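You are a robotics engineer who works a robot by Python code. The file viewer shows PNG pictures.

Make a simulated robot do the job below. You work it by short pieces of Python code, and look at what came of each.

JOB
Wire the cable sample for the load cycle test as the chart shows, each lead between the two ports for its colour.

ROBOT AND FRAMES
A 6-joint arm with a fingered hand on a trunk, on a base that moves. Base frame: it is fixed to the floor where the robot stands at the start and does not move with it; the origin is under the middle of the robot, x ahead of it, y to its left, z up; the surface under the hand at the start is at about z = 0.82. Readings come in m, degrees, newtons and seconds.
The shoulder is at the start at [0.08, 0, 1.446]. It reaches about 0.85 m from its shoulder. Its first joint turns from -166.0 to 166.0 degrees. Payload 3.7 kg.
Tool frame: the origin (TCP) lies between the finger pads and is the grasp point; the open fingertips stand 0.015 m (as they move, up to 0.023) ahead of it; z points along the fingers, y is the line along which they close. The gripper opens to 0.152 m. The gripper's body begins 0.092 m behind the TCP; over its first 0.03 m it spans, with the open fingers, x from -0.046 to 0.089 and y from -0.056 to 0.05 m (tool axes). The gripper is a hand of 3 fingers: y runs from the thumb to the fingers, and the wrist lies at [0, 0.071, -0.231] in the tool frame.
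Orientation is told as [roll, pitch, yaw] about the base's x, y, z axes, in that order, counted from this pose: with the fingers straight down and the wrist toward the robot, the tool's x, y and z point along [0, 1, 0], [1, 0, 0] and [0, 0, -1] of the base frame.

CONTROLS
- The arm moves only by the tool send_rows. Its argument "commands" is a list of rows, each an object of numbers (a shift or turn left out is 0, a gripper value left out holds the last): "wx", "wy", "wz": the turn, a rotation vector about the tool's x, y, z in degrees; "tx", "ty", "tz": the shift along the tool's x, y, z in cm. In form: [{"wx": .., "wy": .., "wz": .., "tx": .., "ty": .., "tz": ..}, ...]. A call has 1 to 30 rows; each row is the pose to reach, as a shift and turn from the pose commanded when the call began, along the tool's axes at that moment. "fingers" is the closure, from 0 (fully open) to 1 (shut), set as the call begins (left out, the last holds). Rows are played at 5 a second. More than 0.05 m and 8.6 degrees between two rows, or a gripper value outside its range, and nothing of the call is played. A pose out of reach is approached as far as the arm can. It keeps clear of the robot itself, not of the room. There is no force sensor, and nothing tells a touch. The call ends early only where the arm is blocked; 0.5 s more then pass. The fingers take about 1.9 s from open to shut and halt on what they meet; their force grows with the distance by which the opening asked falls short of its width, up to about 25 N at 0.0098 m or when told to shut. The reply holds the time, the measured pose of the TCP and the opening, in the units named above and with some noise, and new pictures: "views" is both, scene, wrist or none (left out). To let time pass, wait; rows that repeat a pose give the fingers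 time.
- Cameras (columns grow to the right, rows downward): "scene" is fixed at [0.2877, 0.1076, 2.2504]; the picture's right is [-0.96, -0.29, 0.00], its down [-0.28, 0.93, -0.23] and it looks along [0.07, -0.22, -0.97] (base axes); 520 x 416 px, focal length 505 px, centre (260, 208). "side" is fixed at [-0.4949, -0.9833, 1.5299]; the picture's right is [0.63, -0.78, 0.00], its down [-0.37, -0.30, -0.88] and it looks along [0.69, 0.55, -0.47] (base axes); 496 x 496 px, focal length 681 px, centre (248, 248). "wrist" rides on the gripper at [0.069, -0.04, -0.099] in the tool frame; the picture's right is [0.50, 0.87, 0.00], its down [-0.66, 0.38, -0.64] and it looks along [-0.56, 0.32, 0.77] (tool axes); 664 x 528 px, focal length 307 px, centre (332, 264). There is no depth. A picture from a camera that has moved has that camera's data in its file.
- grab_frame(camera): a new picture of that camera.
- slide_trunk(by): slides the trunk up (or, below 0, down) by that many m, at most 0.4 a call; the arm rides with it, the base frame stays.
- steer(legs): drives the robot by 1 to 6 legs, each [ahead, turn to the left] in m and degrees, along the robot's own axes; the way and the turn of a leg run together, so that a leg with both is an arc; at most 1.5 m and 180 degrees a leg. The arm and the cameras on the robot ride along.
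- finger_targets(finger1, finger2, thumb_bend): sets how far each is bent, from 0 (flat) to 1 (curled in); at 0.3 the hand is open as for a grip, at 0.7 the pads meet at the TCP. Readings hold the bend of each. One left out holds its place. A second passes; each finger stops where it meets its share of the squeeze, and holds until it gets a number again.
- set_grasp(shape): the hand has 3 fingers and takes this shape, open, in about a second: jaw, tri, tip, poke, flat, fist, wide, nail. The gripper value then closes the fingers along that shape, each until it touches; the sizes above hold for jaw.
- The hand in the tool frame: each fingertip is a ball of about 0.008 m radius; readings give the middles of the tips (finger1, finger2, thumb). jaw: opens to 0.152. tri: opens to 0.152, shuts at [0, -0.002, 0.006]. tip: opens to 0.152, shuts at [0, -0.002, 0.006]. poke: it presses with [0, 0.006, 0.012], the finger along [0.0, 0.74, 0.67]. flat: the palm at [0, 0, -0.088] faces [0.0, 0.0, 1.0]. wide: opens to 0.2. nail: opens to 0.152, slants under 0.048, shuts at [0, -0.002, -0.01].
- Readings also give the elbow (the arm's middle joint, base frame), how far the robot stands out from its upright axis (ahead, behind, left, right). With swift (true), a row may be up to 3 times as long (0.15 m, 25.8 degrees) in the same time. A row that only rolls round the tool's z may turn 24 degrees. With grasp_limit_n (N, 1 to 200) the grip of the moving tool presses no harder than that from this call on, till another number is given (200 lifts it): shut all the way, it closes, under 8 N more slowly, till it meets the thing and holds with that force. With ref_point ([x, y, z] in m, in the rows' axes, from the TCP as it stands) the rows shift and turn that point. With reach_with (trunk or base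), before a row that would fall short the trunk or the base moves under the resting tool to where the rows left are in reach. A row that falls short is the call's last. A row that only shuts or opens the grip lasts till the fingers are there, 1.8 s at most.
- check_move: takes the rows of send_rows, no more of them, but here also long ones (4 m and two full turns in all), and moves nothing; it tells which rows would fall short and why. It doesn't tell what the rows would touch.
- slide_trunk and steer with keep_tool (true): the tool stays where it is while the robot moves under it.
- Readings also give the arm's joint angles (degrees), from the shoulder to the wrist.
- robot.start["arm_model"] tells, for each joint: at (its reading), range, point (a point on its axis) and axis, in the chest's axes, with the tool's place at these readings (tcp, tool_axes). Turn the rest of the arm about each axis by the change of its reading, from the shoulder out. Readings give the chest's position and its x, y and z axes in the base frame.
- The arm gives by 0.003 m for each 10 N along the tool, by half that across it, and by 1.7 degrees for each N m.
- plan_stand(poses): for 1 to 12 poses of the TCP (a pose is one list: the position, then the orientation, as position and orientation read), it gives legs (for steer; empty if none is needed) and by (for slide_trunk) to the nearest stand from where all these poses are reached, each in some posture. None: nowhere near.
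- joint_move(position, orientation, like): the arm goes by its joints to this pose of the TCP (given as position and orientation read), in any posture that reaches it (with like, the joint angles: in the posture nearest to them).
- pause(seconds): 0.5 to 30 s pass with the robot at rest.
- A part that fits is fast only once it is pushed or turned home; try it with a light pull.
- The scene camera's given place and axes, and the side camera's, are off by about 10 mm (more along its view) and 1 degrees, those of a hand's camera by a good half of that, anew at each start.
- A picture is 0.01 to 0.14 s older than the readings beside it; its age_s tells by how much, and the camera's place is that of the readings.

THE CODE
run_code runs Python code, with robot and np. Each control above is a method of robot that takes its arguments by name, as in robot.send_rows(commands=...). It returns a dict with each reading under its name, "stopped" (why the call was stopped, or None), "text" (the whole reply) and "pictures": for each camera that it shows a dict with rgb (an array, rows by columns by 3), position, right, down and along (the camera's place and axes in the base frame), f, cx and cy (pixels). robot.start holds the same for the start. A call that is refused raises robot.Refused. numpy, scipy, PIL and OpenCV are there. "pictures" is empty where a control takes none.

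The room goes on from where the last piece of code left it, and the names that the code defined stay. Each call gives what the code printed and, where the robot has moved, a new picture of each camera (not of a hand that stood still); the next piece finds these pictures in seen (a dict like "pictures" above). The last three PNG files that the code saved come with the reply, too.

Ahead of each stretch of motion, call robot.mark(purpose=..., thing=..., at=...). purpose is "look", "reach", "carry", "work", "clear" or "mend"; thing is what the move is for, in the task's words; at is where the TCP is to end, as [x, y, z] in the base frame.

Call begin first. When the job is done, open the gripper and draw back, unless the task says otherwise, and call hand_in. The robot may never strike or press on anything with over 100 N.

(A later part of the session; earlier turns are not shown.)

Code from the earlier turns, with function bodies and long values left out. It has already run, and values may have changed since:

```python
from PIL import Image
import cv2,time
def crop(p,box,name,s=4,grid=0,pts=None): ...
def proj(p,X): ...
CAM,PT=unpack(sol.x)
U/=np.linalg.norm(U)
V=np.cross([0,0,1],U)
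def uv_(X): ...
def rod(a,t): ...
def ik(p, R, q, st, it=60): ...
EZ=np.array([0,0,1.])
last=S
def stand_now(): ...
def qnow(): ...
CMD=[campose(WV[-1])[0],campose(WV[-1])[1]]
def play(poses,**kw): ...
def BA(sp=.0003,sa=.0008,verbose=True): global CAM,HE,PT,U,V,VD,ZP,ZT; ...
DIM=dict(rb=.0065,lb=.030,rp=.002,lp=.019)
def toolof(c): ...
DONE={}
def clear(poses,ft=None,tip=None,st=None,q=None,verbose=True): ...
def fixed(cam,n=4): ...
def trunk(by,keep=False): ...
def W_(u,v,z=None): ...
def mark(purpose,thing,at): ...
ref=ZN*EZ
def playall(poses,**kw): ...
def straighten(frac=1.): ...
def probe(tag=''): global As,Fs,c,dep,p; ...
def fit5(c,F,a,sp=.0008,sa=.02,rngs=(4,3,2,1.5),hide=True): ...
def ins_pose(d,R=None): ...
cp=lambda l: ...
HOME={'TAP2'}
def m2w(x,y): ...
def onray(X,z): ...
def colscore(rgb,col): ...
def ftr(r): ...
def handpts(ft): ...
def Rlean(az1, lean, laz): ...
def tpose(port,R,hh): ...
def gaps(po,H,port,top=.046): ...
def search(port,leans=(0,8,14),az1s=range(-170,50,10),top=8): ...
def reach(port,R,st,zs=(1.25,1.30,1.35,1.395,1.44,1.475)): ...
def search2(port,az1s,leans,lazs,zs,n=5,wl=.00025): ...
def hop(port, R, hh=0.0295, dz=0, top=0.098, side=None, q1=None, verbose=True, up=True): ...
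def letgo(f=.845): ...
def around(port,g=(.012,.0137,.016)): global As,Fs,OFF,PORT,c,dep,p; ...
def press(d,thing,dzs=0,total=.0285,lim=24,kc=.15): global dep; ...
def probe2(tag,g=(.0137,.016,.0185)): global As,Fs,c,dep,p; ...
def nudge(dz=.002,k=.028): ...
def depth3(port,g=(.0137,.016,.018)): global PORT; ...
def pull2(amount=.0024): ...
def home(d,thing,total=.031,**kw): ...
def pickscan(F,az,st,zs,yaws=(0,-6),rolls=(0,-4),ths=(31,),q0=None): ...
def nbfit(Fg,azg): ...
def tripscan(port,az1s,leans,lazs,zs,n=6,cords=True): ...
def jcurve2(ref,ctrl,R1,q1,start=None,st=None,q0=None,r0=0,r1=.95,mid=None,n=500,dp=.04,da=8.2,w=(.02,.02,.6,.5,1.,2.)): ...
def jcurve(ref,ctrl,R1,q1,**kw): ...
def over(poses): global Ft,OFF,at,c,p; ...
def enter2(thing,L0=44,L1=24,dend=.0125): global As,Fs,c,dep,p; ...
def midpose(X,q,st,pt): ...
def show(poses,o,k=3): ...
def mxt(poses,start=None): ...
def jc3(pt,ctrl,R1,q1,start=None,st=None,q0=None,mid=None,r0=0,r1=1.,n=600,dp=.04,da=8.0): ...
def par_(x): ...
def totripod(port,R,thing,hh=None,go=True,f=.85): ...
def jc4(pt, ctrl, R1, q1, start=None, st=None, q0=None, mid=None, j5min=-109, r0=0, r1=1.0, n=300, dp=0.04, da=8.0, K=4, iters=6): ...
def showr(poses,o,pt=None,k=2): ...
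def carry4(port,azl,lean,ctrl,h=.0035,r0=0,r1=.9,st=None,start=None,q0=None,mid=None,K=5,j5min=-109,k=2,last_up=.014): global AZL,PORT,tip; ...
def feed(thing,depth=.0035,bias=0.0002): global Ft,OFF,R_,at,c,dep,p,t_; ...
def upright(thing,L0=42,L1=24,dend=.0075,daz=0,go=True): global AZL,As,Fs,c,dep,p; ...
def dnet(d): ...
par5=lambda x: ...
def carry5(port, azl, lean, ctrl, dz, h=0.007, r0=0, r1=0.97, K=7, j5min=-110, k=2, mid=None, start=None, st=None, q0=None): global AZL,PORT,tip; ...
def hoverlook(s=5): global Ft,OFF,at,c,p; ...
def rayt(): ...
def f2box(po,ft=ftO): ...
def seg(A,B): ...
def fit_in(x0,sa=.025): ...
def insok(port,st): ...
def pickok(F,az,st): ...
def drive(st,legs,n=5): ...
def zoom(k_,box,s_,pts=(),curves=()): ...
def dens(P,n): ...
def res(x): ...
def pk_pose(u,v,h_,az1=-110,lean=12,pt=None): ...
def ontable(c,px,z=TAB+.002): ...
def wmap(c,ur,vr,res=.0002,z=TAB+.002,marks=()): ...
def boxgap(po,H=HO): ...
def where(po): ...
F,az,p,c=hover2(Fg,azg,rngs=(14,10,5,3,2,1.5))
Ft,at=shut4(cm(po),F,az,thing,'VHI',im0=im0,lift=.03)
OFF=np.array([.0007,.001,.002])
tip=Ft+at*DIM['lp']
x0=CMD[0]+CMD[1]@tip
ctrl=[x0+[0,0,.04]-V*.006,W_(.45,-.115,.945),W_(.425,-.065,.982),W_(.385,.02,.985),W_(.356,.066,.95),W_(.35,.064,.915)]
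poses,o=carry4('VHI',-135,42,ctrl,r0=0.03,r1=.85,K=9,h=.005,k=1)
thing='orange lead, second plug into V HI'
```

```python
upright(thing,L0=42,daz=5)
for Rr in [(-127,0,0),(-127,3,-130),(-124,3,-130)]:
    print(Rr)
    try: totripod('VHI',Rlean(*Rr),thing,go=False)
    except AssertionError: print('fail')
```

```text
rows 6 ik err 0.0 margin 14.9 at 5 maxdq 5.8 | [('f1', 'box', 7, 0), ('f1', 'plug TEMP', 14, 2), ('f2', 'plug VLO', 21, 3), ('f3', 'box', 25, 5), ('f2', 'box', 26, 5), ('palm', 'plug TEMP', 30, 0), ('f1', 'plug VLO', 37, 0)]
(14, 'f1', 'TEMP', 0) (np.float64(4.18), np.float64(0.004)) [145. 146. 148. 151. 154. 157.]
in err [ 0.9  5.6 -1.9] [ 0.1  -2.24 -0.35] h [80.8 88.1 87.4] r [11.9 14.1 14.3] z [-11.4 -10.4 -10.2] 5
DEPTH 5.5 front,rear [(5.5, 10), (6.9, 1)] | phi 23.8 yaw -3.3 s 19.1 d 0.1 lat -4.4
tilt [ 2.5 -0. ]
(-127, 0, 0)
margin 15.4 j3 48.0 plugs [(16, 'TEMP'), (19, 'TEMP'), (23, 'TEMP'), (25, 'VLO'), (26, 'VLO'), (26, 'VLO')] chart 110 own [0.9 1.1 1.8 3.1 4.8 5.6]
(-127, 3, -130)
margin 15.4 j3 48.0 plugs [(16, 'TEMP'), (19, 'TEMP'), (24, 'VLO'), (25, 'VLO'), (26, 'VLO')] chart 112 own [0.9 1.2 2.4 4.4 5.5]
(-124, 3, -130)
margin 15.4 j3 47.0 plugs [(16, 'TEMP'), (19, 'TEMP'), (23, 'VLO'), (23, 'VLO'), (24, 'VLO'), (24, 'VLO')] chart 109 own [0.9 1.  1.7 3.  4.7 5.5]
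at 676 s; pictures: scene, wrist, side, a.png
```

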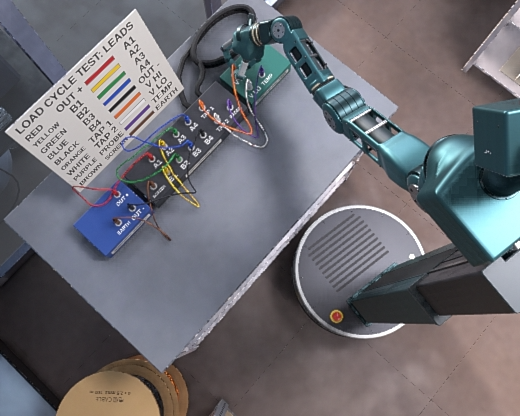

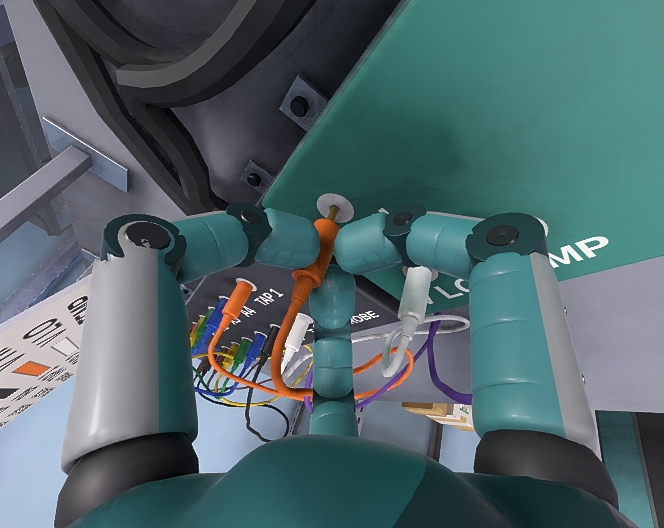

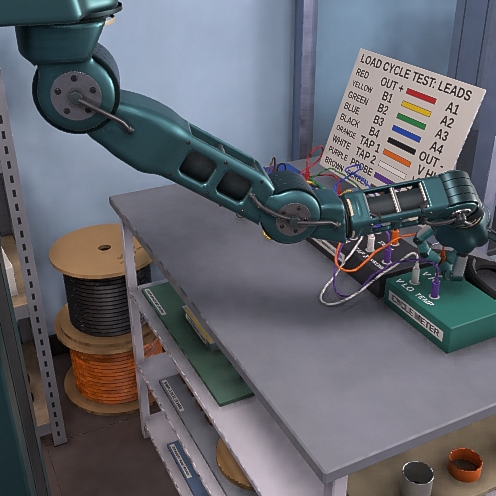

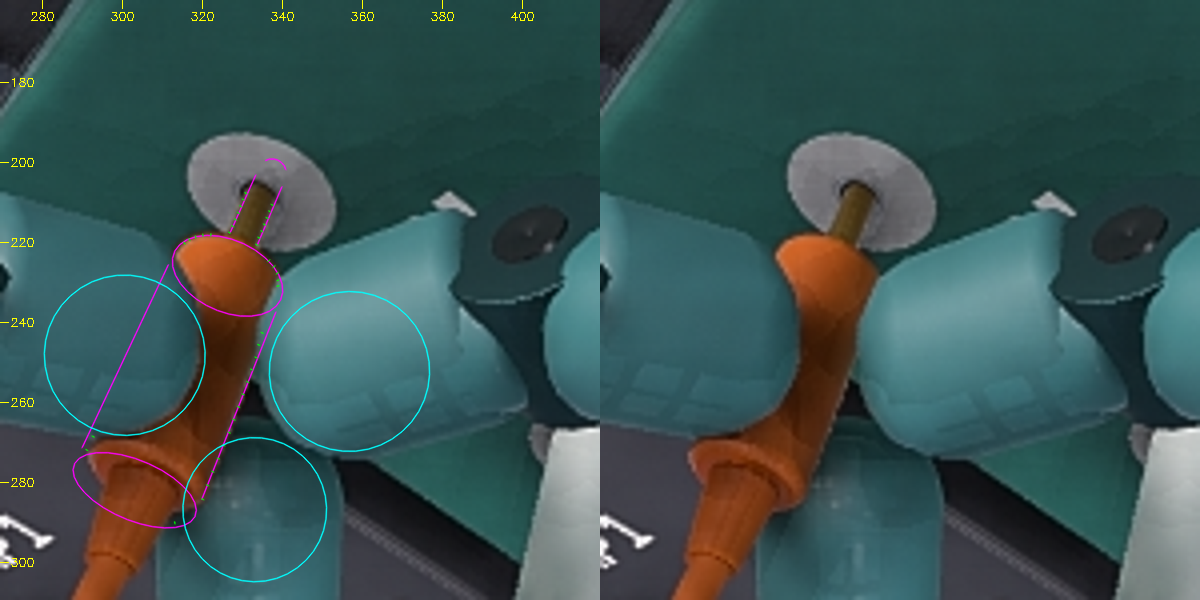

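```python
print('CMD',CMD[0],'OFF',OFF,'reading',last['position'],'diff',(np.array(last['position'])-CMD[0])*1000, c['used'], c['d'])
print('raw cam tool',(toolof(p)[0]-CMD[0])*1000, 'stopped',last['stopped'])
```

```text
CMD [ 0.5729 -0.5621  0.8979] OFF [0.0011 0.0011 0.0025] reading [0.5745, -0.5619, 0.9006] diff [1.6401 0.1512 2.7333] [('TAP2', 25), ('A4', 14), ('TAP1', 27), ('VHI', 48), ('VLO', 30)] [-0.0033  0.0052 -0.0056  0.0005 -0.0366 -0.0058 -0.2927]
raw cam tool [ 2.675   4.9531 -3.9837] stopped None
at 676 s; pictures: none, as the robot has not moved
```

```python
dep=.0053
d=totripod('VHI',Rlean(-126,3,-130),thing); print(d,dnet(d),c['d'],(np.array(last['position'])-CMD[0])*1000)
```

```text
margin 15.4 j3 48.0 plugs [(16, 'TEMP'), (19, 'TEMP'), (23, 'TEMP'), (24, 'VLO'), (25, 'VLO'), (25, 'VLO')] chart 111 own [0.9 1.1 1.8 3.1 4.8 5.5]
around err [0.2 0.4 1.5] [ 0.64 -0.33 -0.26] h [92.3 93.8 92.5] r [19.8 18.9 20.1] z [-10.5 -10.1  -8.8] 7
depth 5.5 tilt [ 0.  -3.4] n 62 shift [1.  3.3] s 23.8 [('B3', 17), ('B4', 32), ('TAP2', 47), ('PROBE', 21), ('TAP1', 18), ('VHI', 46), ('VLO', 48)]
[0.001  0.0033 0.    ] [0.001  0.0015 0.    ] [-0.0024 -0.0008 -0.0015  0.0143 -0.0047 -0.0059  0.289 ] [1.8912 0.7541 2.1114]
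at 678 s; pictures: scene, wrist, side, a.png
```

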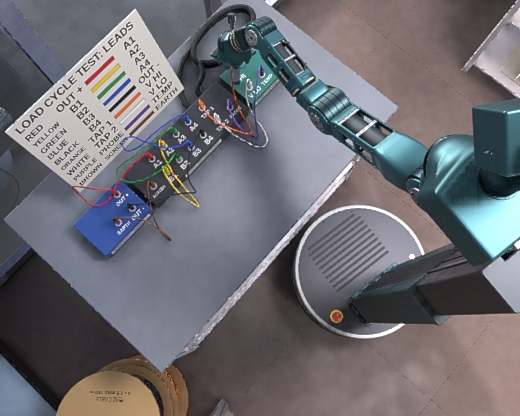

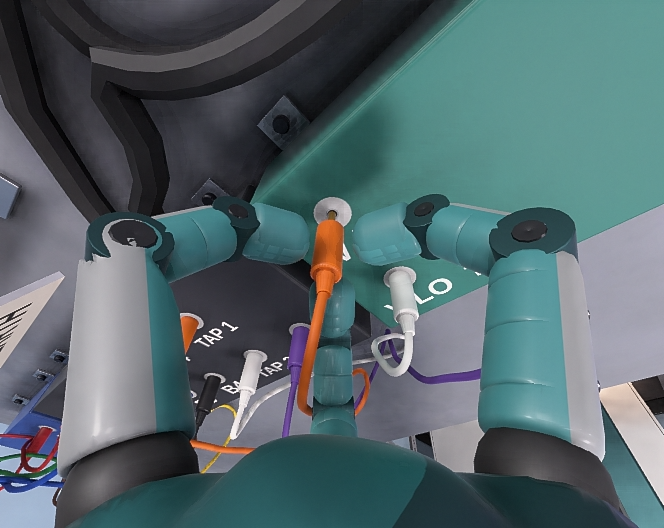

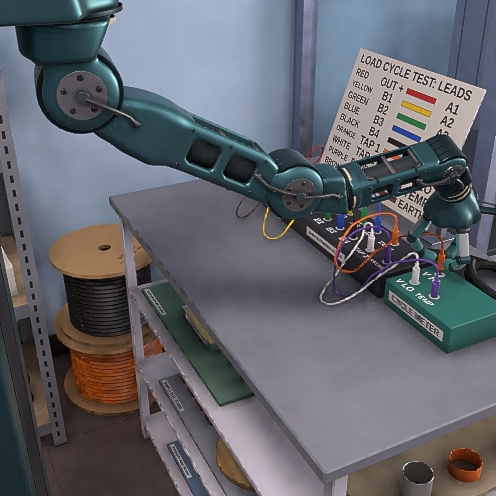

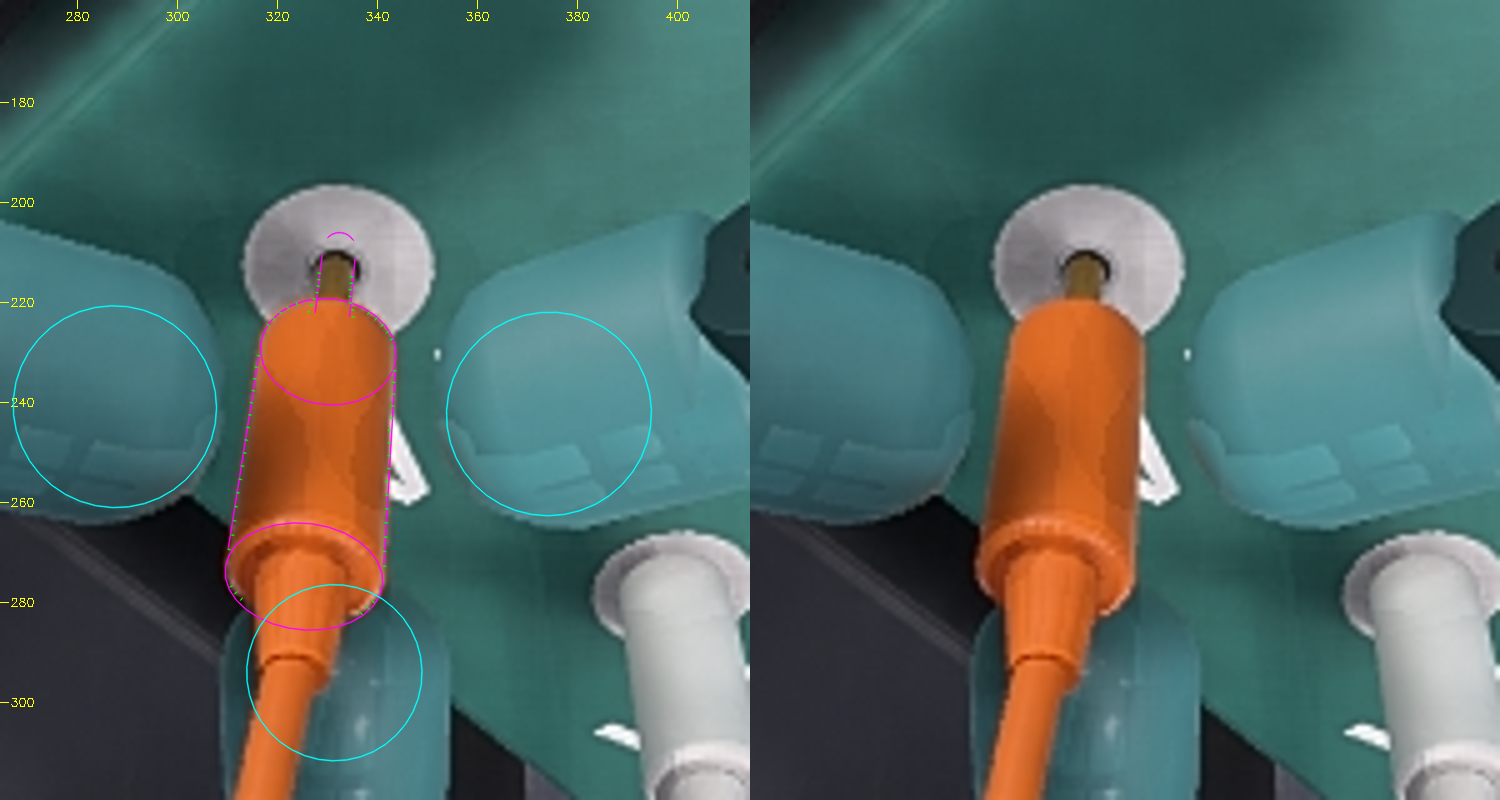

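```python
ok=home(dnet(d),thing,total=.031); print(ok)
if ok: DONE['VHI']='orange'
```

```text
press hand z 890.0 lag [ 1.4 -1.9 12.1] depth 17.7 tilt [-0.5  0.7] s [22.5 24.2 24.3] dist [12.1 13.4 11.4] 17
hand sank 13.4
pull hand z 890.4 lag [ 0.  -0.3 -2.9] depth 17.7 tilt [-0.4  1. ] s [23.2 23.  24.5] dist [11.4 13.8 11.4] 17
hand rose 0.4
free hand z 890.1 lag [-0.2  1.2 -0.3] depth 17.8 tilt [0.1 0.3] s [22.1 23.2 23.4] dist [20.2 21.8 21. ] 48
('VHI', 17.8, [(17.6, 8), (18.5, 6)])
True
at 683 s; pictures: scene, wrist, side, a.png
```

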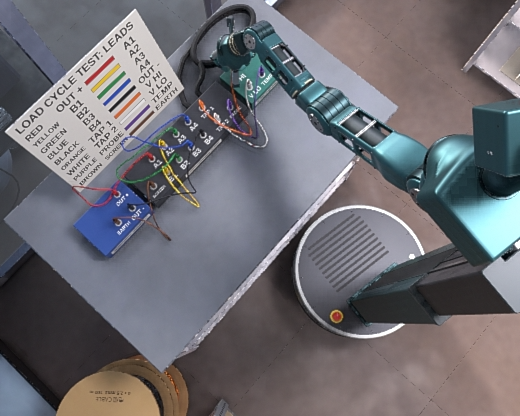

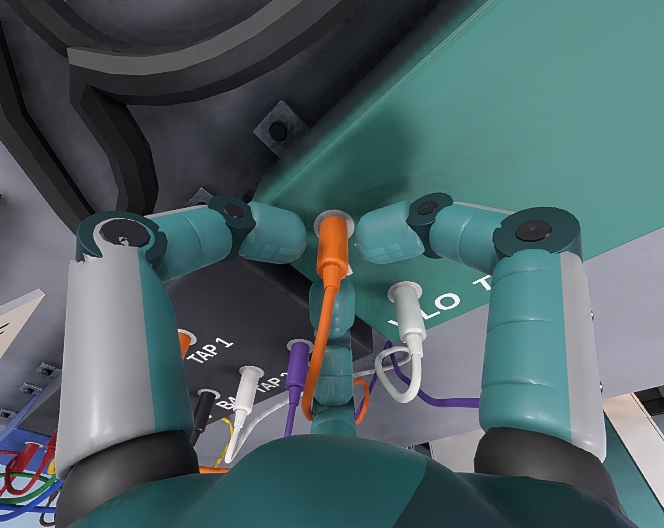

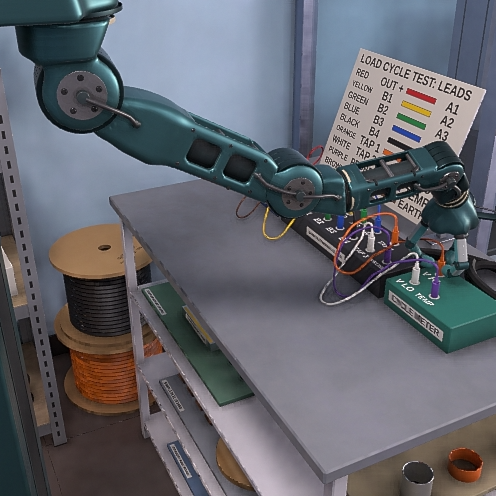

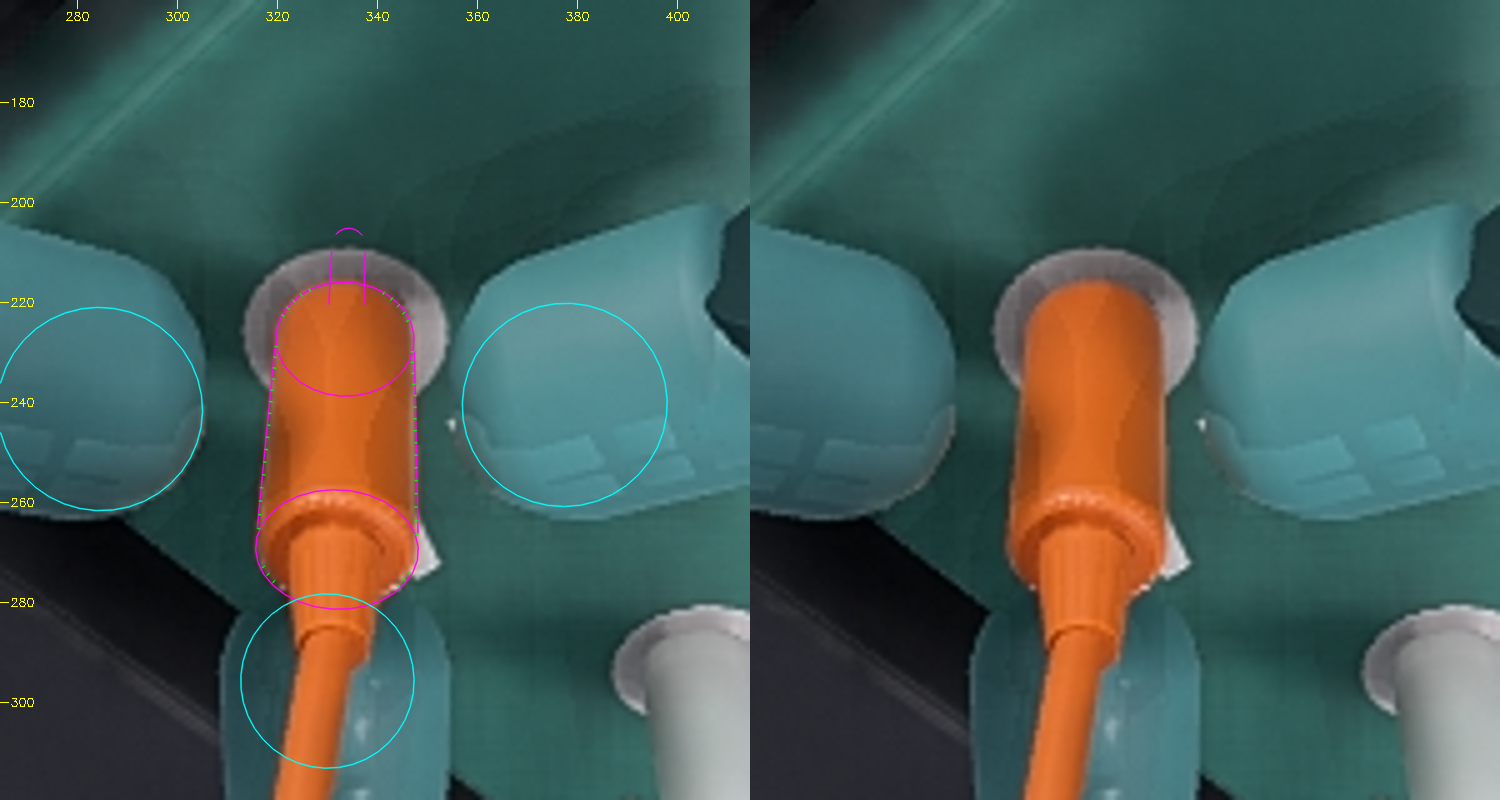

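```python
st=stand_now(); dz=.14; st2=st[:3]+(st[3]+dz,)
start=(CMD[0]+[0,0,dz],CMD[1].copy()); t0=start[0]+start[1]@ref; print(uv_(t0),t0[2])
R1=rod(EZ,np.radians(10))@CMD[1]; t1=W_(.50,-.15,1.09)
q1=ik(t1-R1@ref,R1,qnow(),st2)[0]; print(qnow(),q1)
poses=jc4(ref,[t0+[0,0,.022]-V*.02+U*.012,W_(.43,-.05,1.085),t1],R1,q1,start=start,st=st2,r0=0,r1=1,K=5,iters=12,j5min=-110)
o,b=clear(poses,ft=[[0.073,0.042,0.006],[-0.073,0.042,0.006],[0,-0.084,0.006]],st=st2); print(mxt(poses,start)); showr(poses,o,k=1)
```

```text
[0.3503 0.06  ] 1.0394006125560393
[ -2.6  53.1  43.3  22.2 -60.6 149.4] [  23.873    30.3575  100.3115   39.5689 -106.5703  137.2214]
rows 8 ik err 0.0 margin 8.4 at 7 maxdq 12.2 | [('f1', 'plug TEMP', 108, 0), ('f2', 'plug PROBE', 115, 0), ('f2', 'plug VLO', 118, 0), ('f3', 'chart', 119, 0), ('f3', 'plug VHI', 125, 1), ('f1', 'plug VHI', 134, 0), ('f1', 'plug VLO', 134, 0)]
(np.float64(1.79), np.float64(0.038))
[0.359 0.046] 1.049 [ -1.  49.  53.  23. -67. 150.] tilt 4.0
[0.38  0.017] 1.062 [  2.  45.  65.  26. -76. 149.] tilt 5.0
[ 0.402 -0.013] 1.07 [  6.  41.  74.  28. -83. 148.] tilt 5.0
[ 0.423 -0.043] 1.077 [  9.  38.  82.  31. -89. 146.] tilt 5.0
[ 0.446 -0.073] 1.082 [ 13.  35.  89.  33. -95. 144.] tilt 5.0
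[ 0.468 -0.104] 1.086 [  17.   33.   94.   36. -100.  142.] tilt 4.0
[ 0.489 -0.135] 1.089 [  22.   31.   98.   38. -104.  139.] tilt 4.0
[ 0.5  -0.15] 1.09 [  24.   30.  100.   40. -107.  137.] tilt 3.0
at 683 s; pictures: none, as the robot has not moved
```

```python
mark('clear','orange lead, second plug in V HI',poses[-1][0]); r=trunk(dz); print(r['position'],r['stopped'])
```

```text
[0.5807, -0.5578, 1.0297] None
at 685 s; pictures: scene, wrist, side
```

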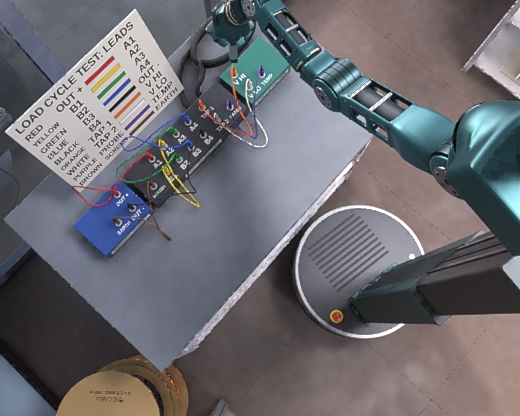

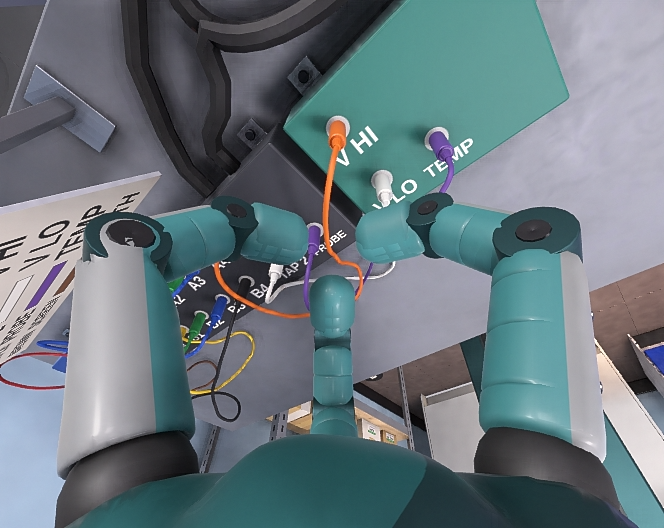

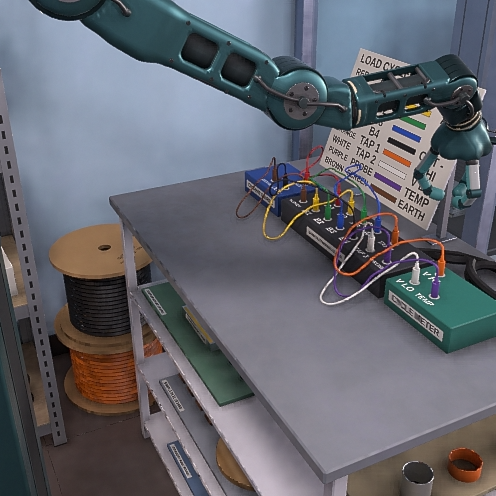

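```python
r=play(poses,fingers=0.0,grasp_limit_n=200); print(r['position'],r['grip_width'],r['stopped'])
sd=fixed('side',10); sc=fixed('scene',10)
Image.fromarray(np.array(crop(sd,(230,135,470,315),None,8))).save('a.png')
m=wmap(sc,(-.33,.52),(-.17,.2),res=.00045,z=ZP); Image.fromarray(np.array(m)).save('b.png')
Image.fromarray(np.array(crop(sc,(0,0,200,200),None,6))).save('c.png')
print(sorted(HOME),len(HOME),DONE)
```

```text
[0.3278, -0.6088, 1.0799] 0.1519 None
['A1', 'A2', 'A3', 'A4', 'B1', 'B2', 'B3', 'B4', 'EARTH', 'OUT+', 'OUT-', 'PROBE', 'SCREEN', 'TAP1', 'TAP2', 'TEMP', 'VHI', 'VLO'] 18 {'EARTH': 'brown', 'SCREEN': 'brown', 'OUT-': 'black', 'OUT+': 'red', 'A1': 'red', 'B1': 'yellow', 'VLO': 'white', 'A2': 'yellow', 'TAP2': 'white', 'B2': 'green', 'A3': 'green', 'B3': 'blue', 'A4': 'blue', 'B4': 'black', 'PROBE': 'purple', 'TEMP': 'purple', 'TAP1': 'orange', 'VHI': 'orange'}
at 687 s; pictures: scene, wrist, side, a.png, b.png, c.png
```

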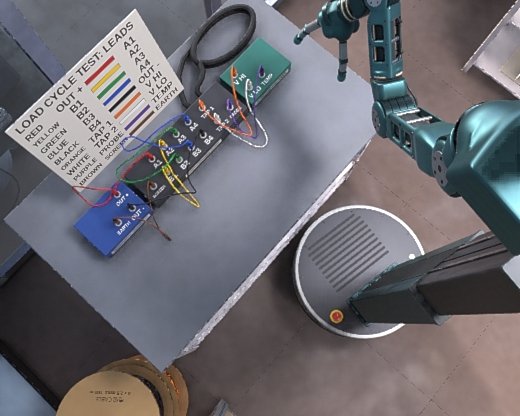

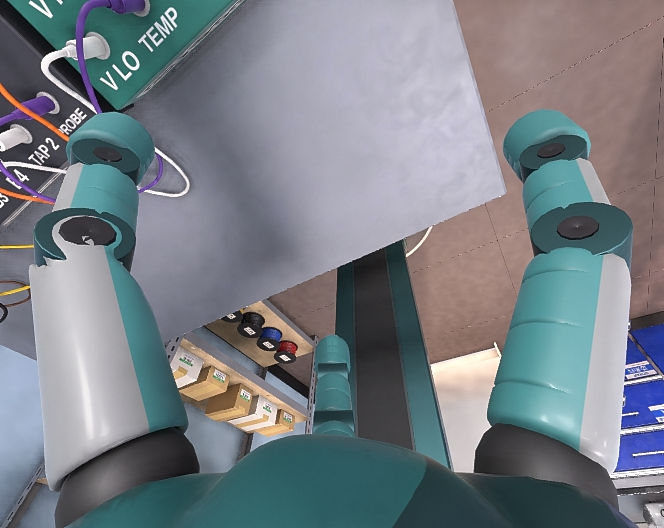

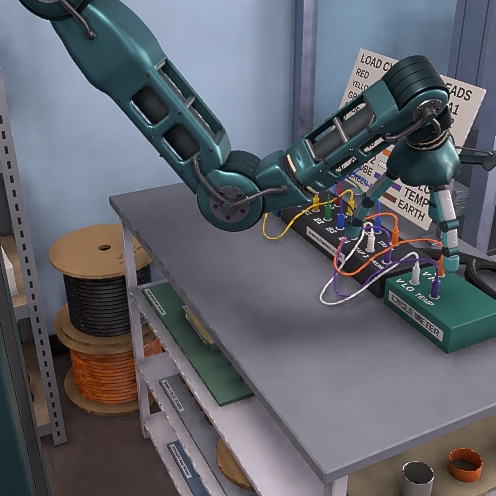

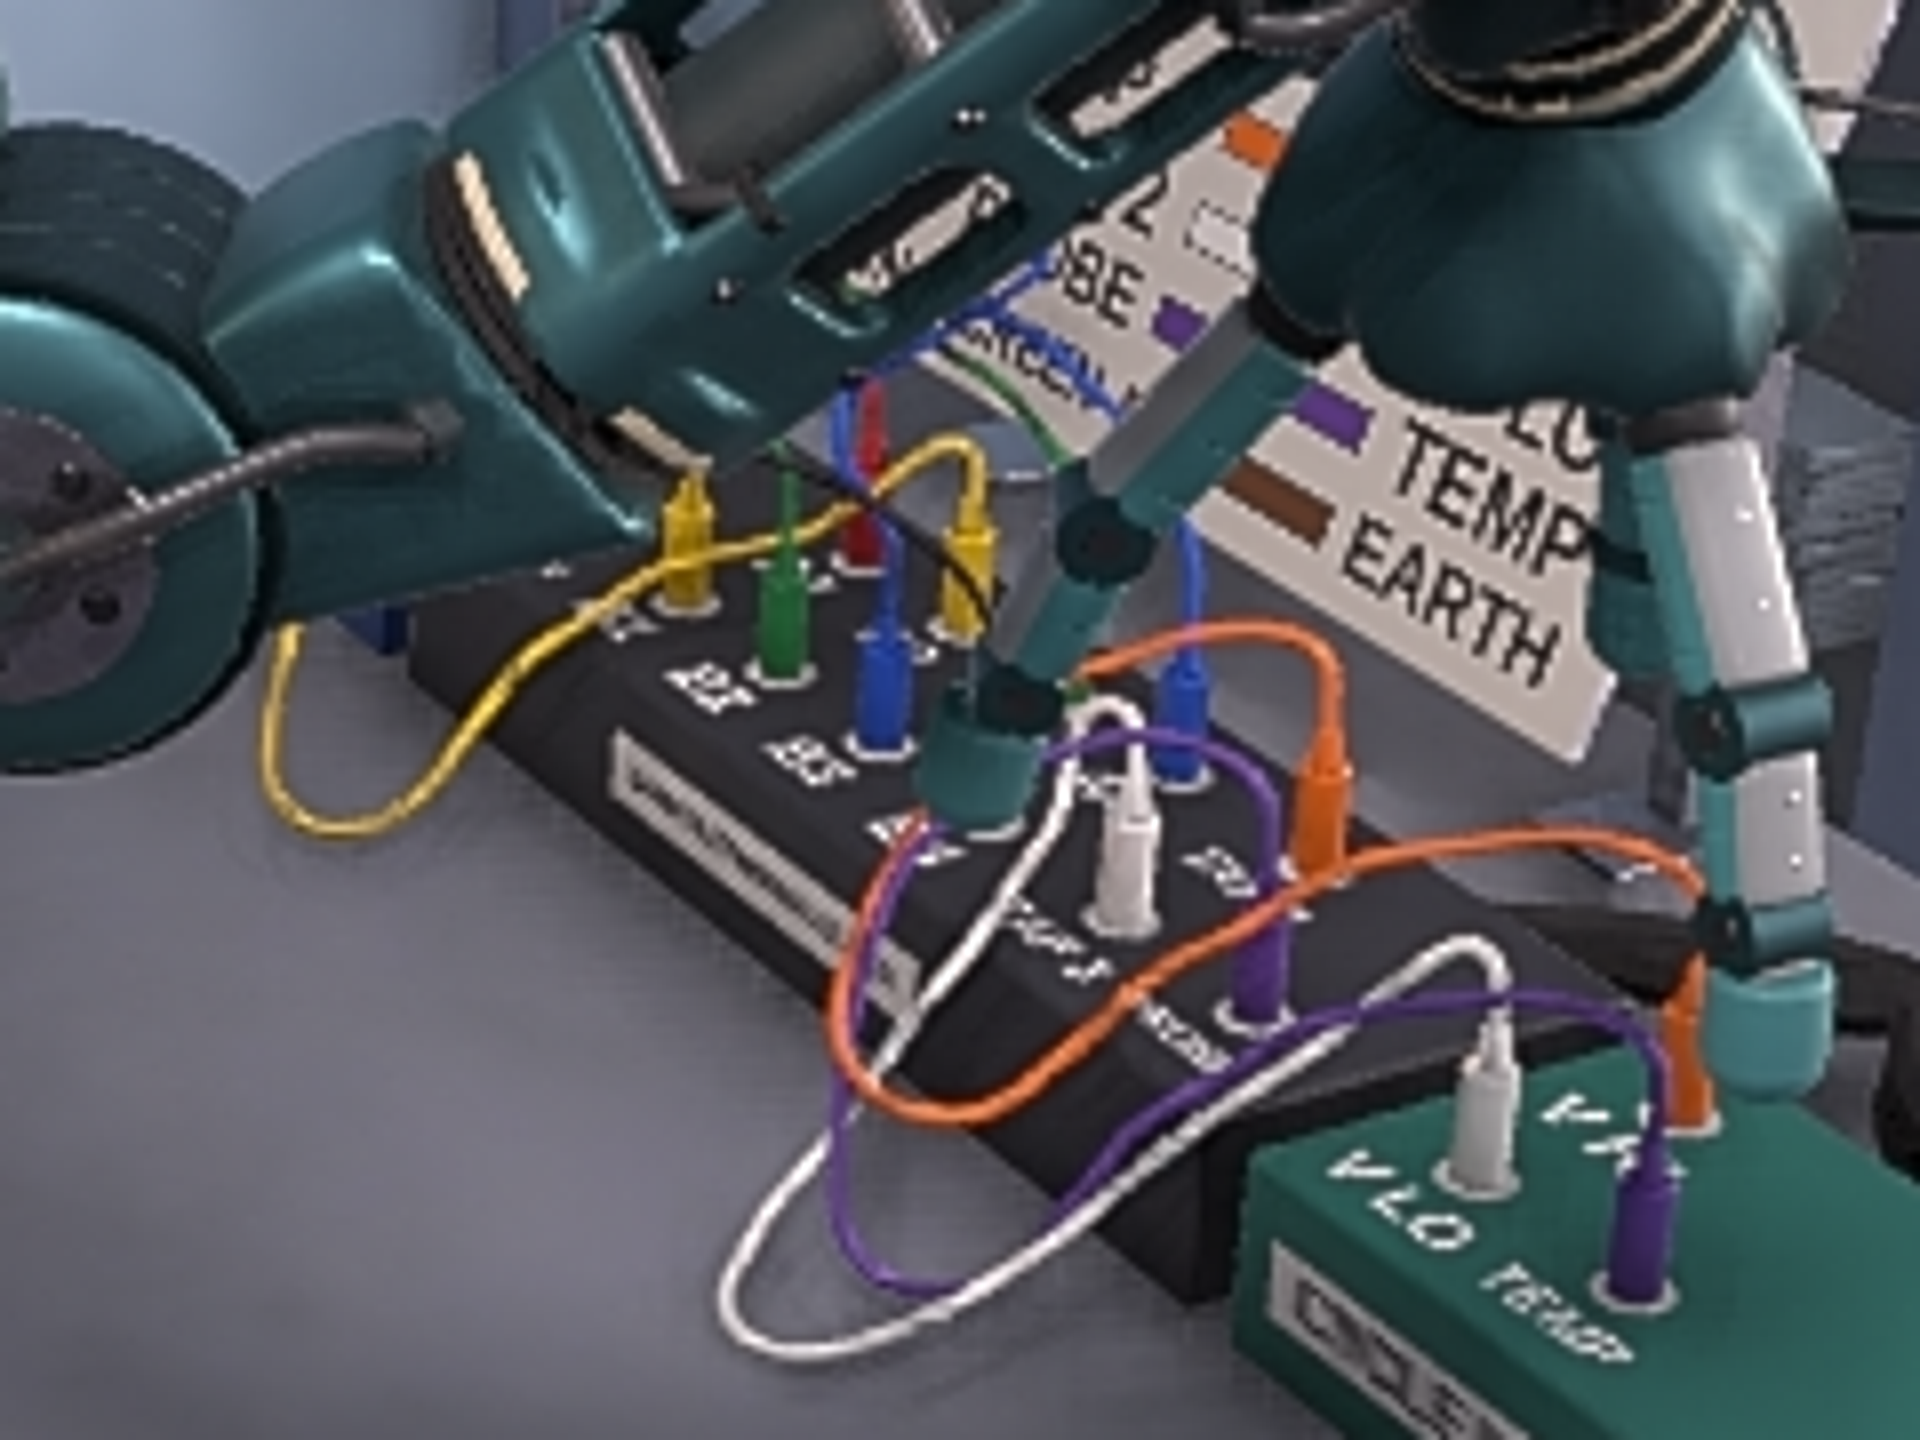

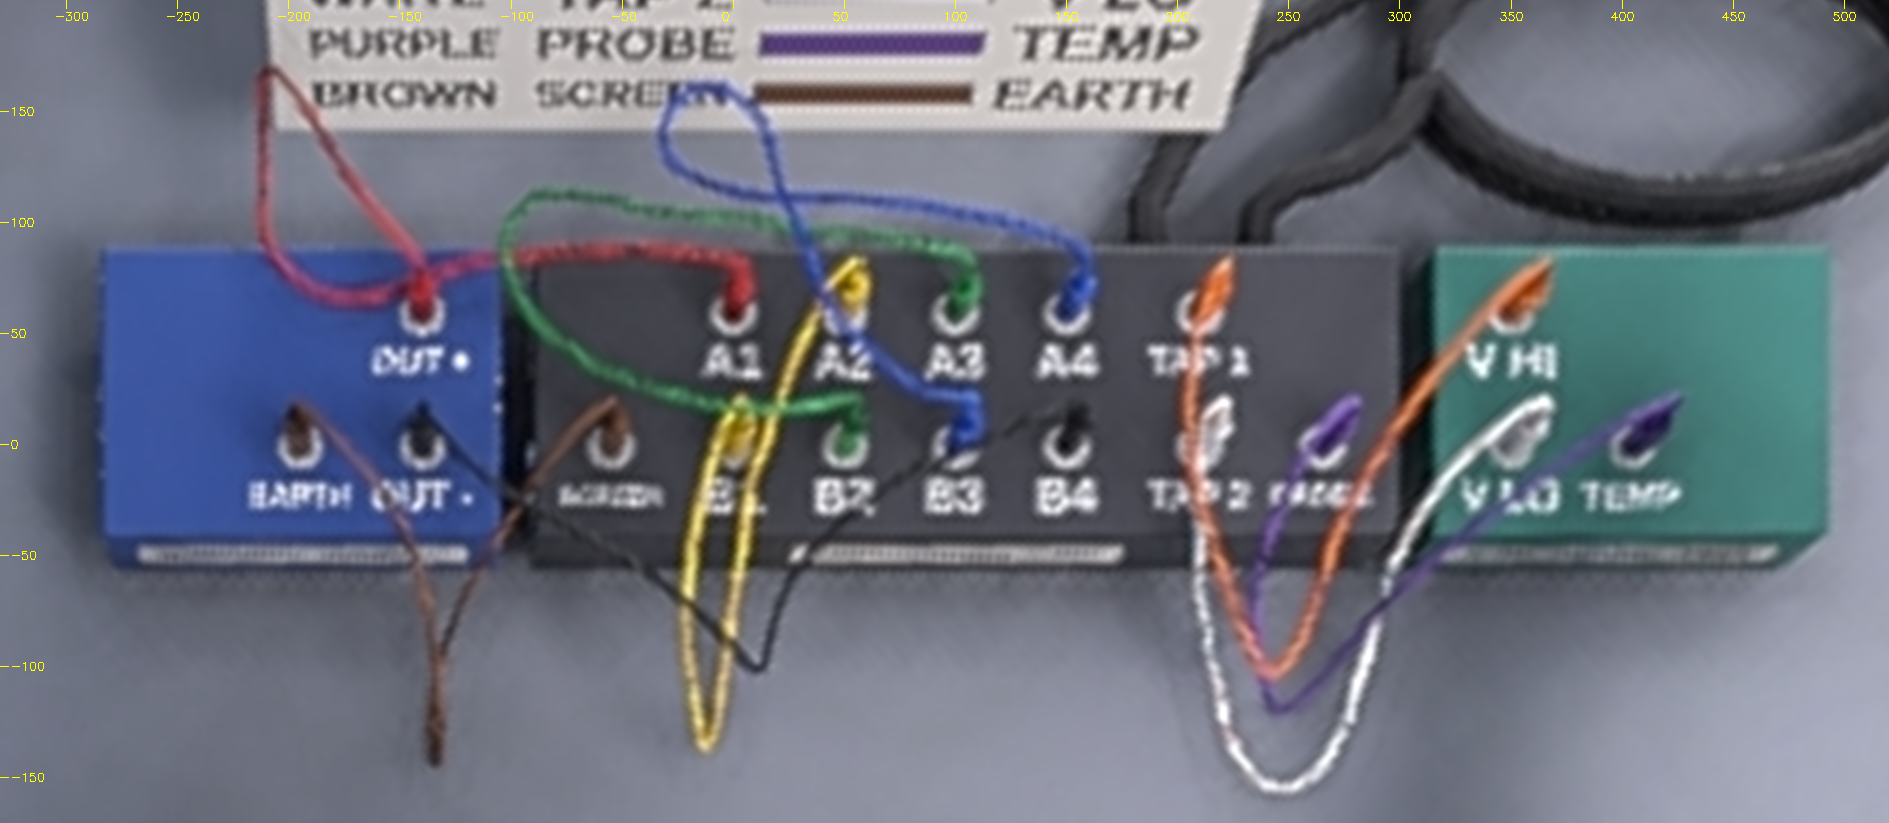

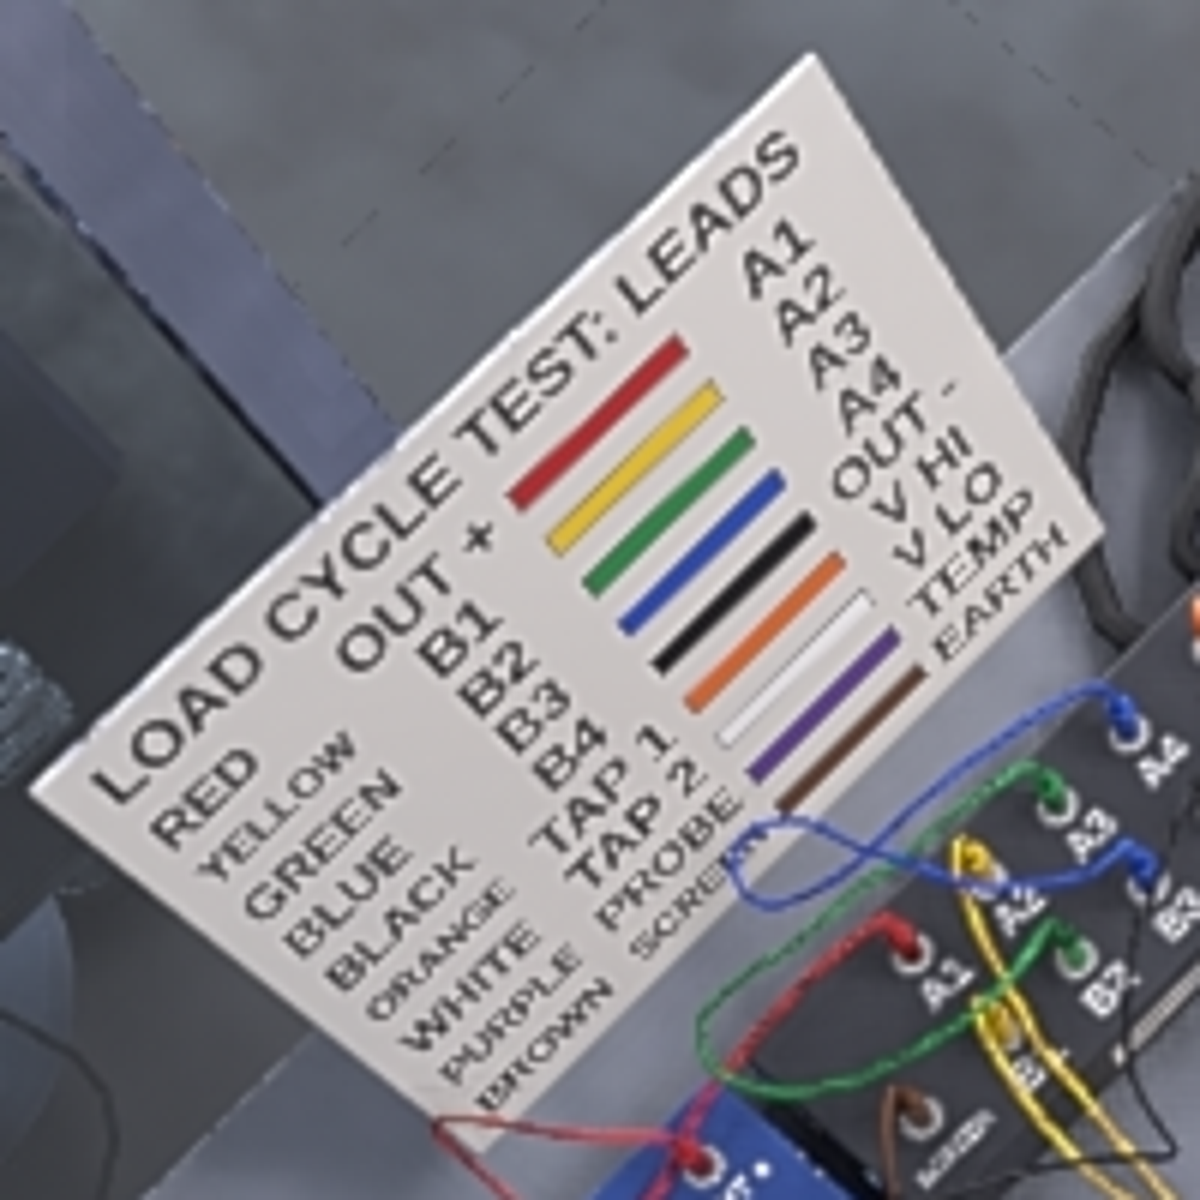

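```python
s0=robot.start['pictures']
A_=[np.asarray(s0[k]['rgb']).astype(np.uint8) for k in s0 if k in('scene','side')]; print(list(s0))
row=lambda k,cur: np.hstack([np.asarray(s0[k]['rgb']).astype(np.uint8),np.clip(cur['rgb'],0,255).astype(np.uint8)])
im=row('scene',sc); Image.fromarray(im).resize((int(im.shape[1]*1.8),int(im.shape[0]*1.8)),Image.LANCZOS).save('a.png')
if 'side' in s0:
    im=row('side',sd); Image.fromarray(im).resize((int(im.shape[1]*1.8),int(im.shape[0]*1.8)),Image.LANCZOS).save('b.png')
tiles=[]
for n in ['B1','B2','B3','A1','A2','A4','TAP1','TAP2','PROBE','VLO','TEMP','VHI']:
    x,y=proj(sd,PT[n][None])[0]; x0,y0=int(round(x))-12,int(round(y))-26
    t_im=Image.fromarray(np.clip(sd['rgb'][y0:y0+34,x0:x0+24],0,255).astype(np.uint8)).resize((24*12,34*12),Image.BICUBIC); a_=np.array(t_im)
    for h_,col in ((0,(0,255,255)),(.0007+DIM['lb'],(255,0,255))):
        ring=np.array([PT[n]+[.0065*np.cos(w),.0065*np.sin(w),h_] for w in np.linspace(0,2*np.pi,24)]); uv=(proj(sd,ring)-[x0,y0]+.5)*12
        cv2.polylines(a_,[uv.astype(np.int32)],True,col,1)
    cv2.putText(a_,n,(4,22),0,.8,(255,255,0),2); tiles.append(a_)
Image.fromarray(np.vstack([np.hstack(tiles[:6]),np.hstack(tiles[6:])])).save('c.png')
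```

```text
['scene', 'wrist', 'side']
at 687 s; pictures: a.png, b.png, c.png
```

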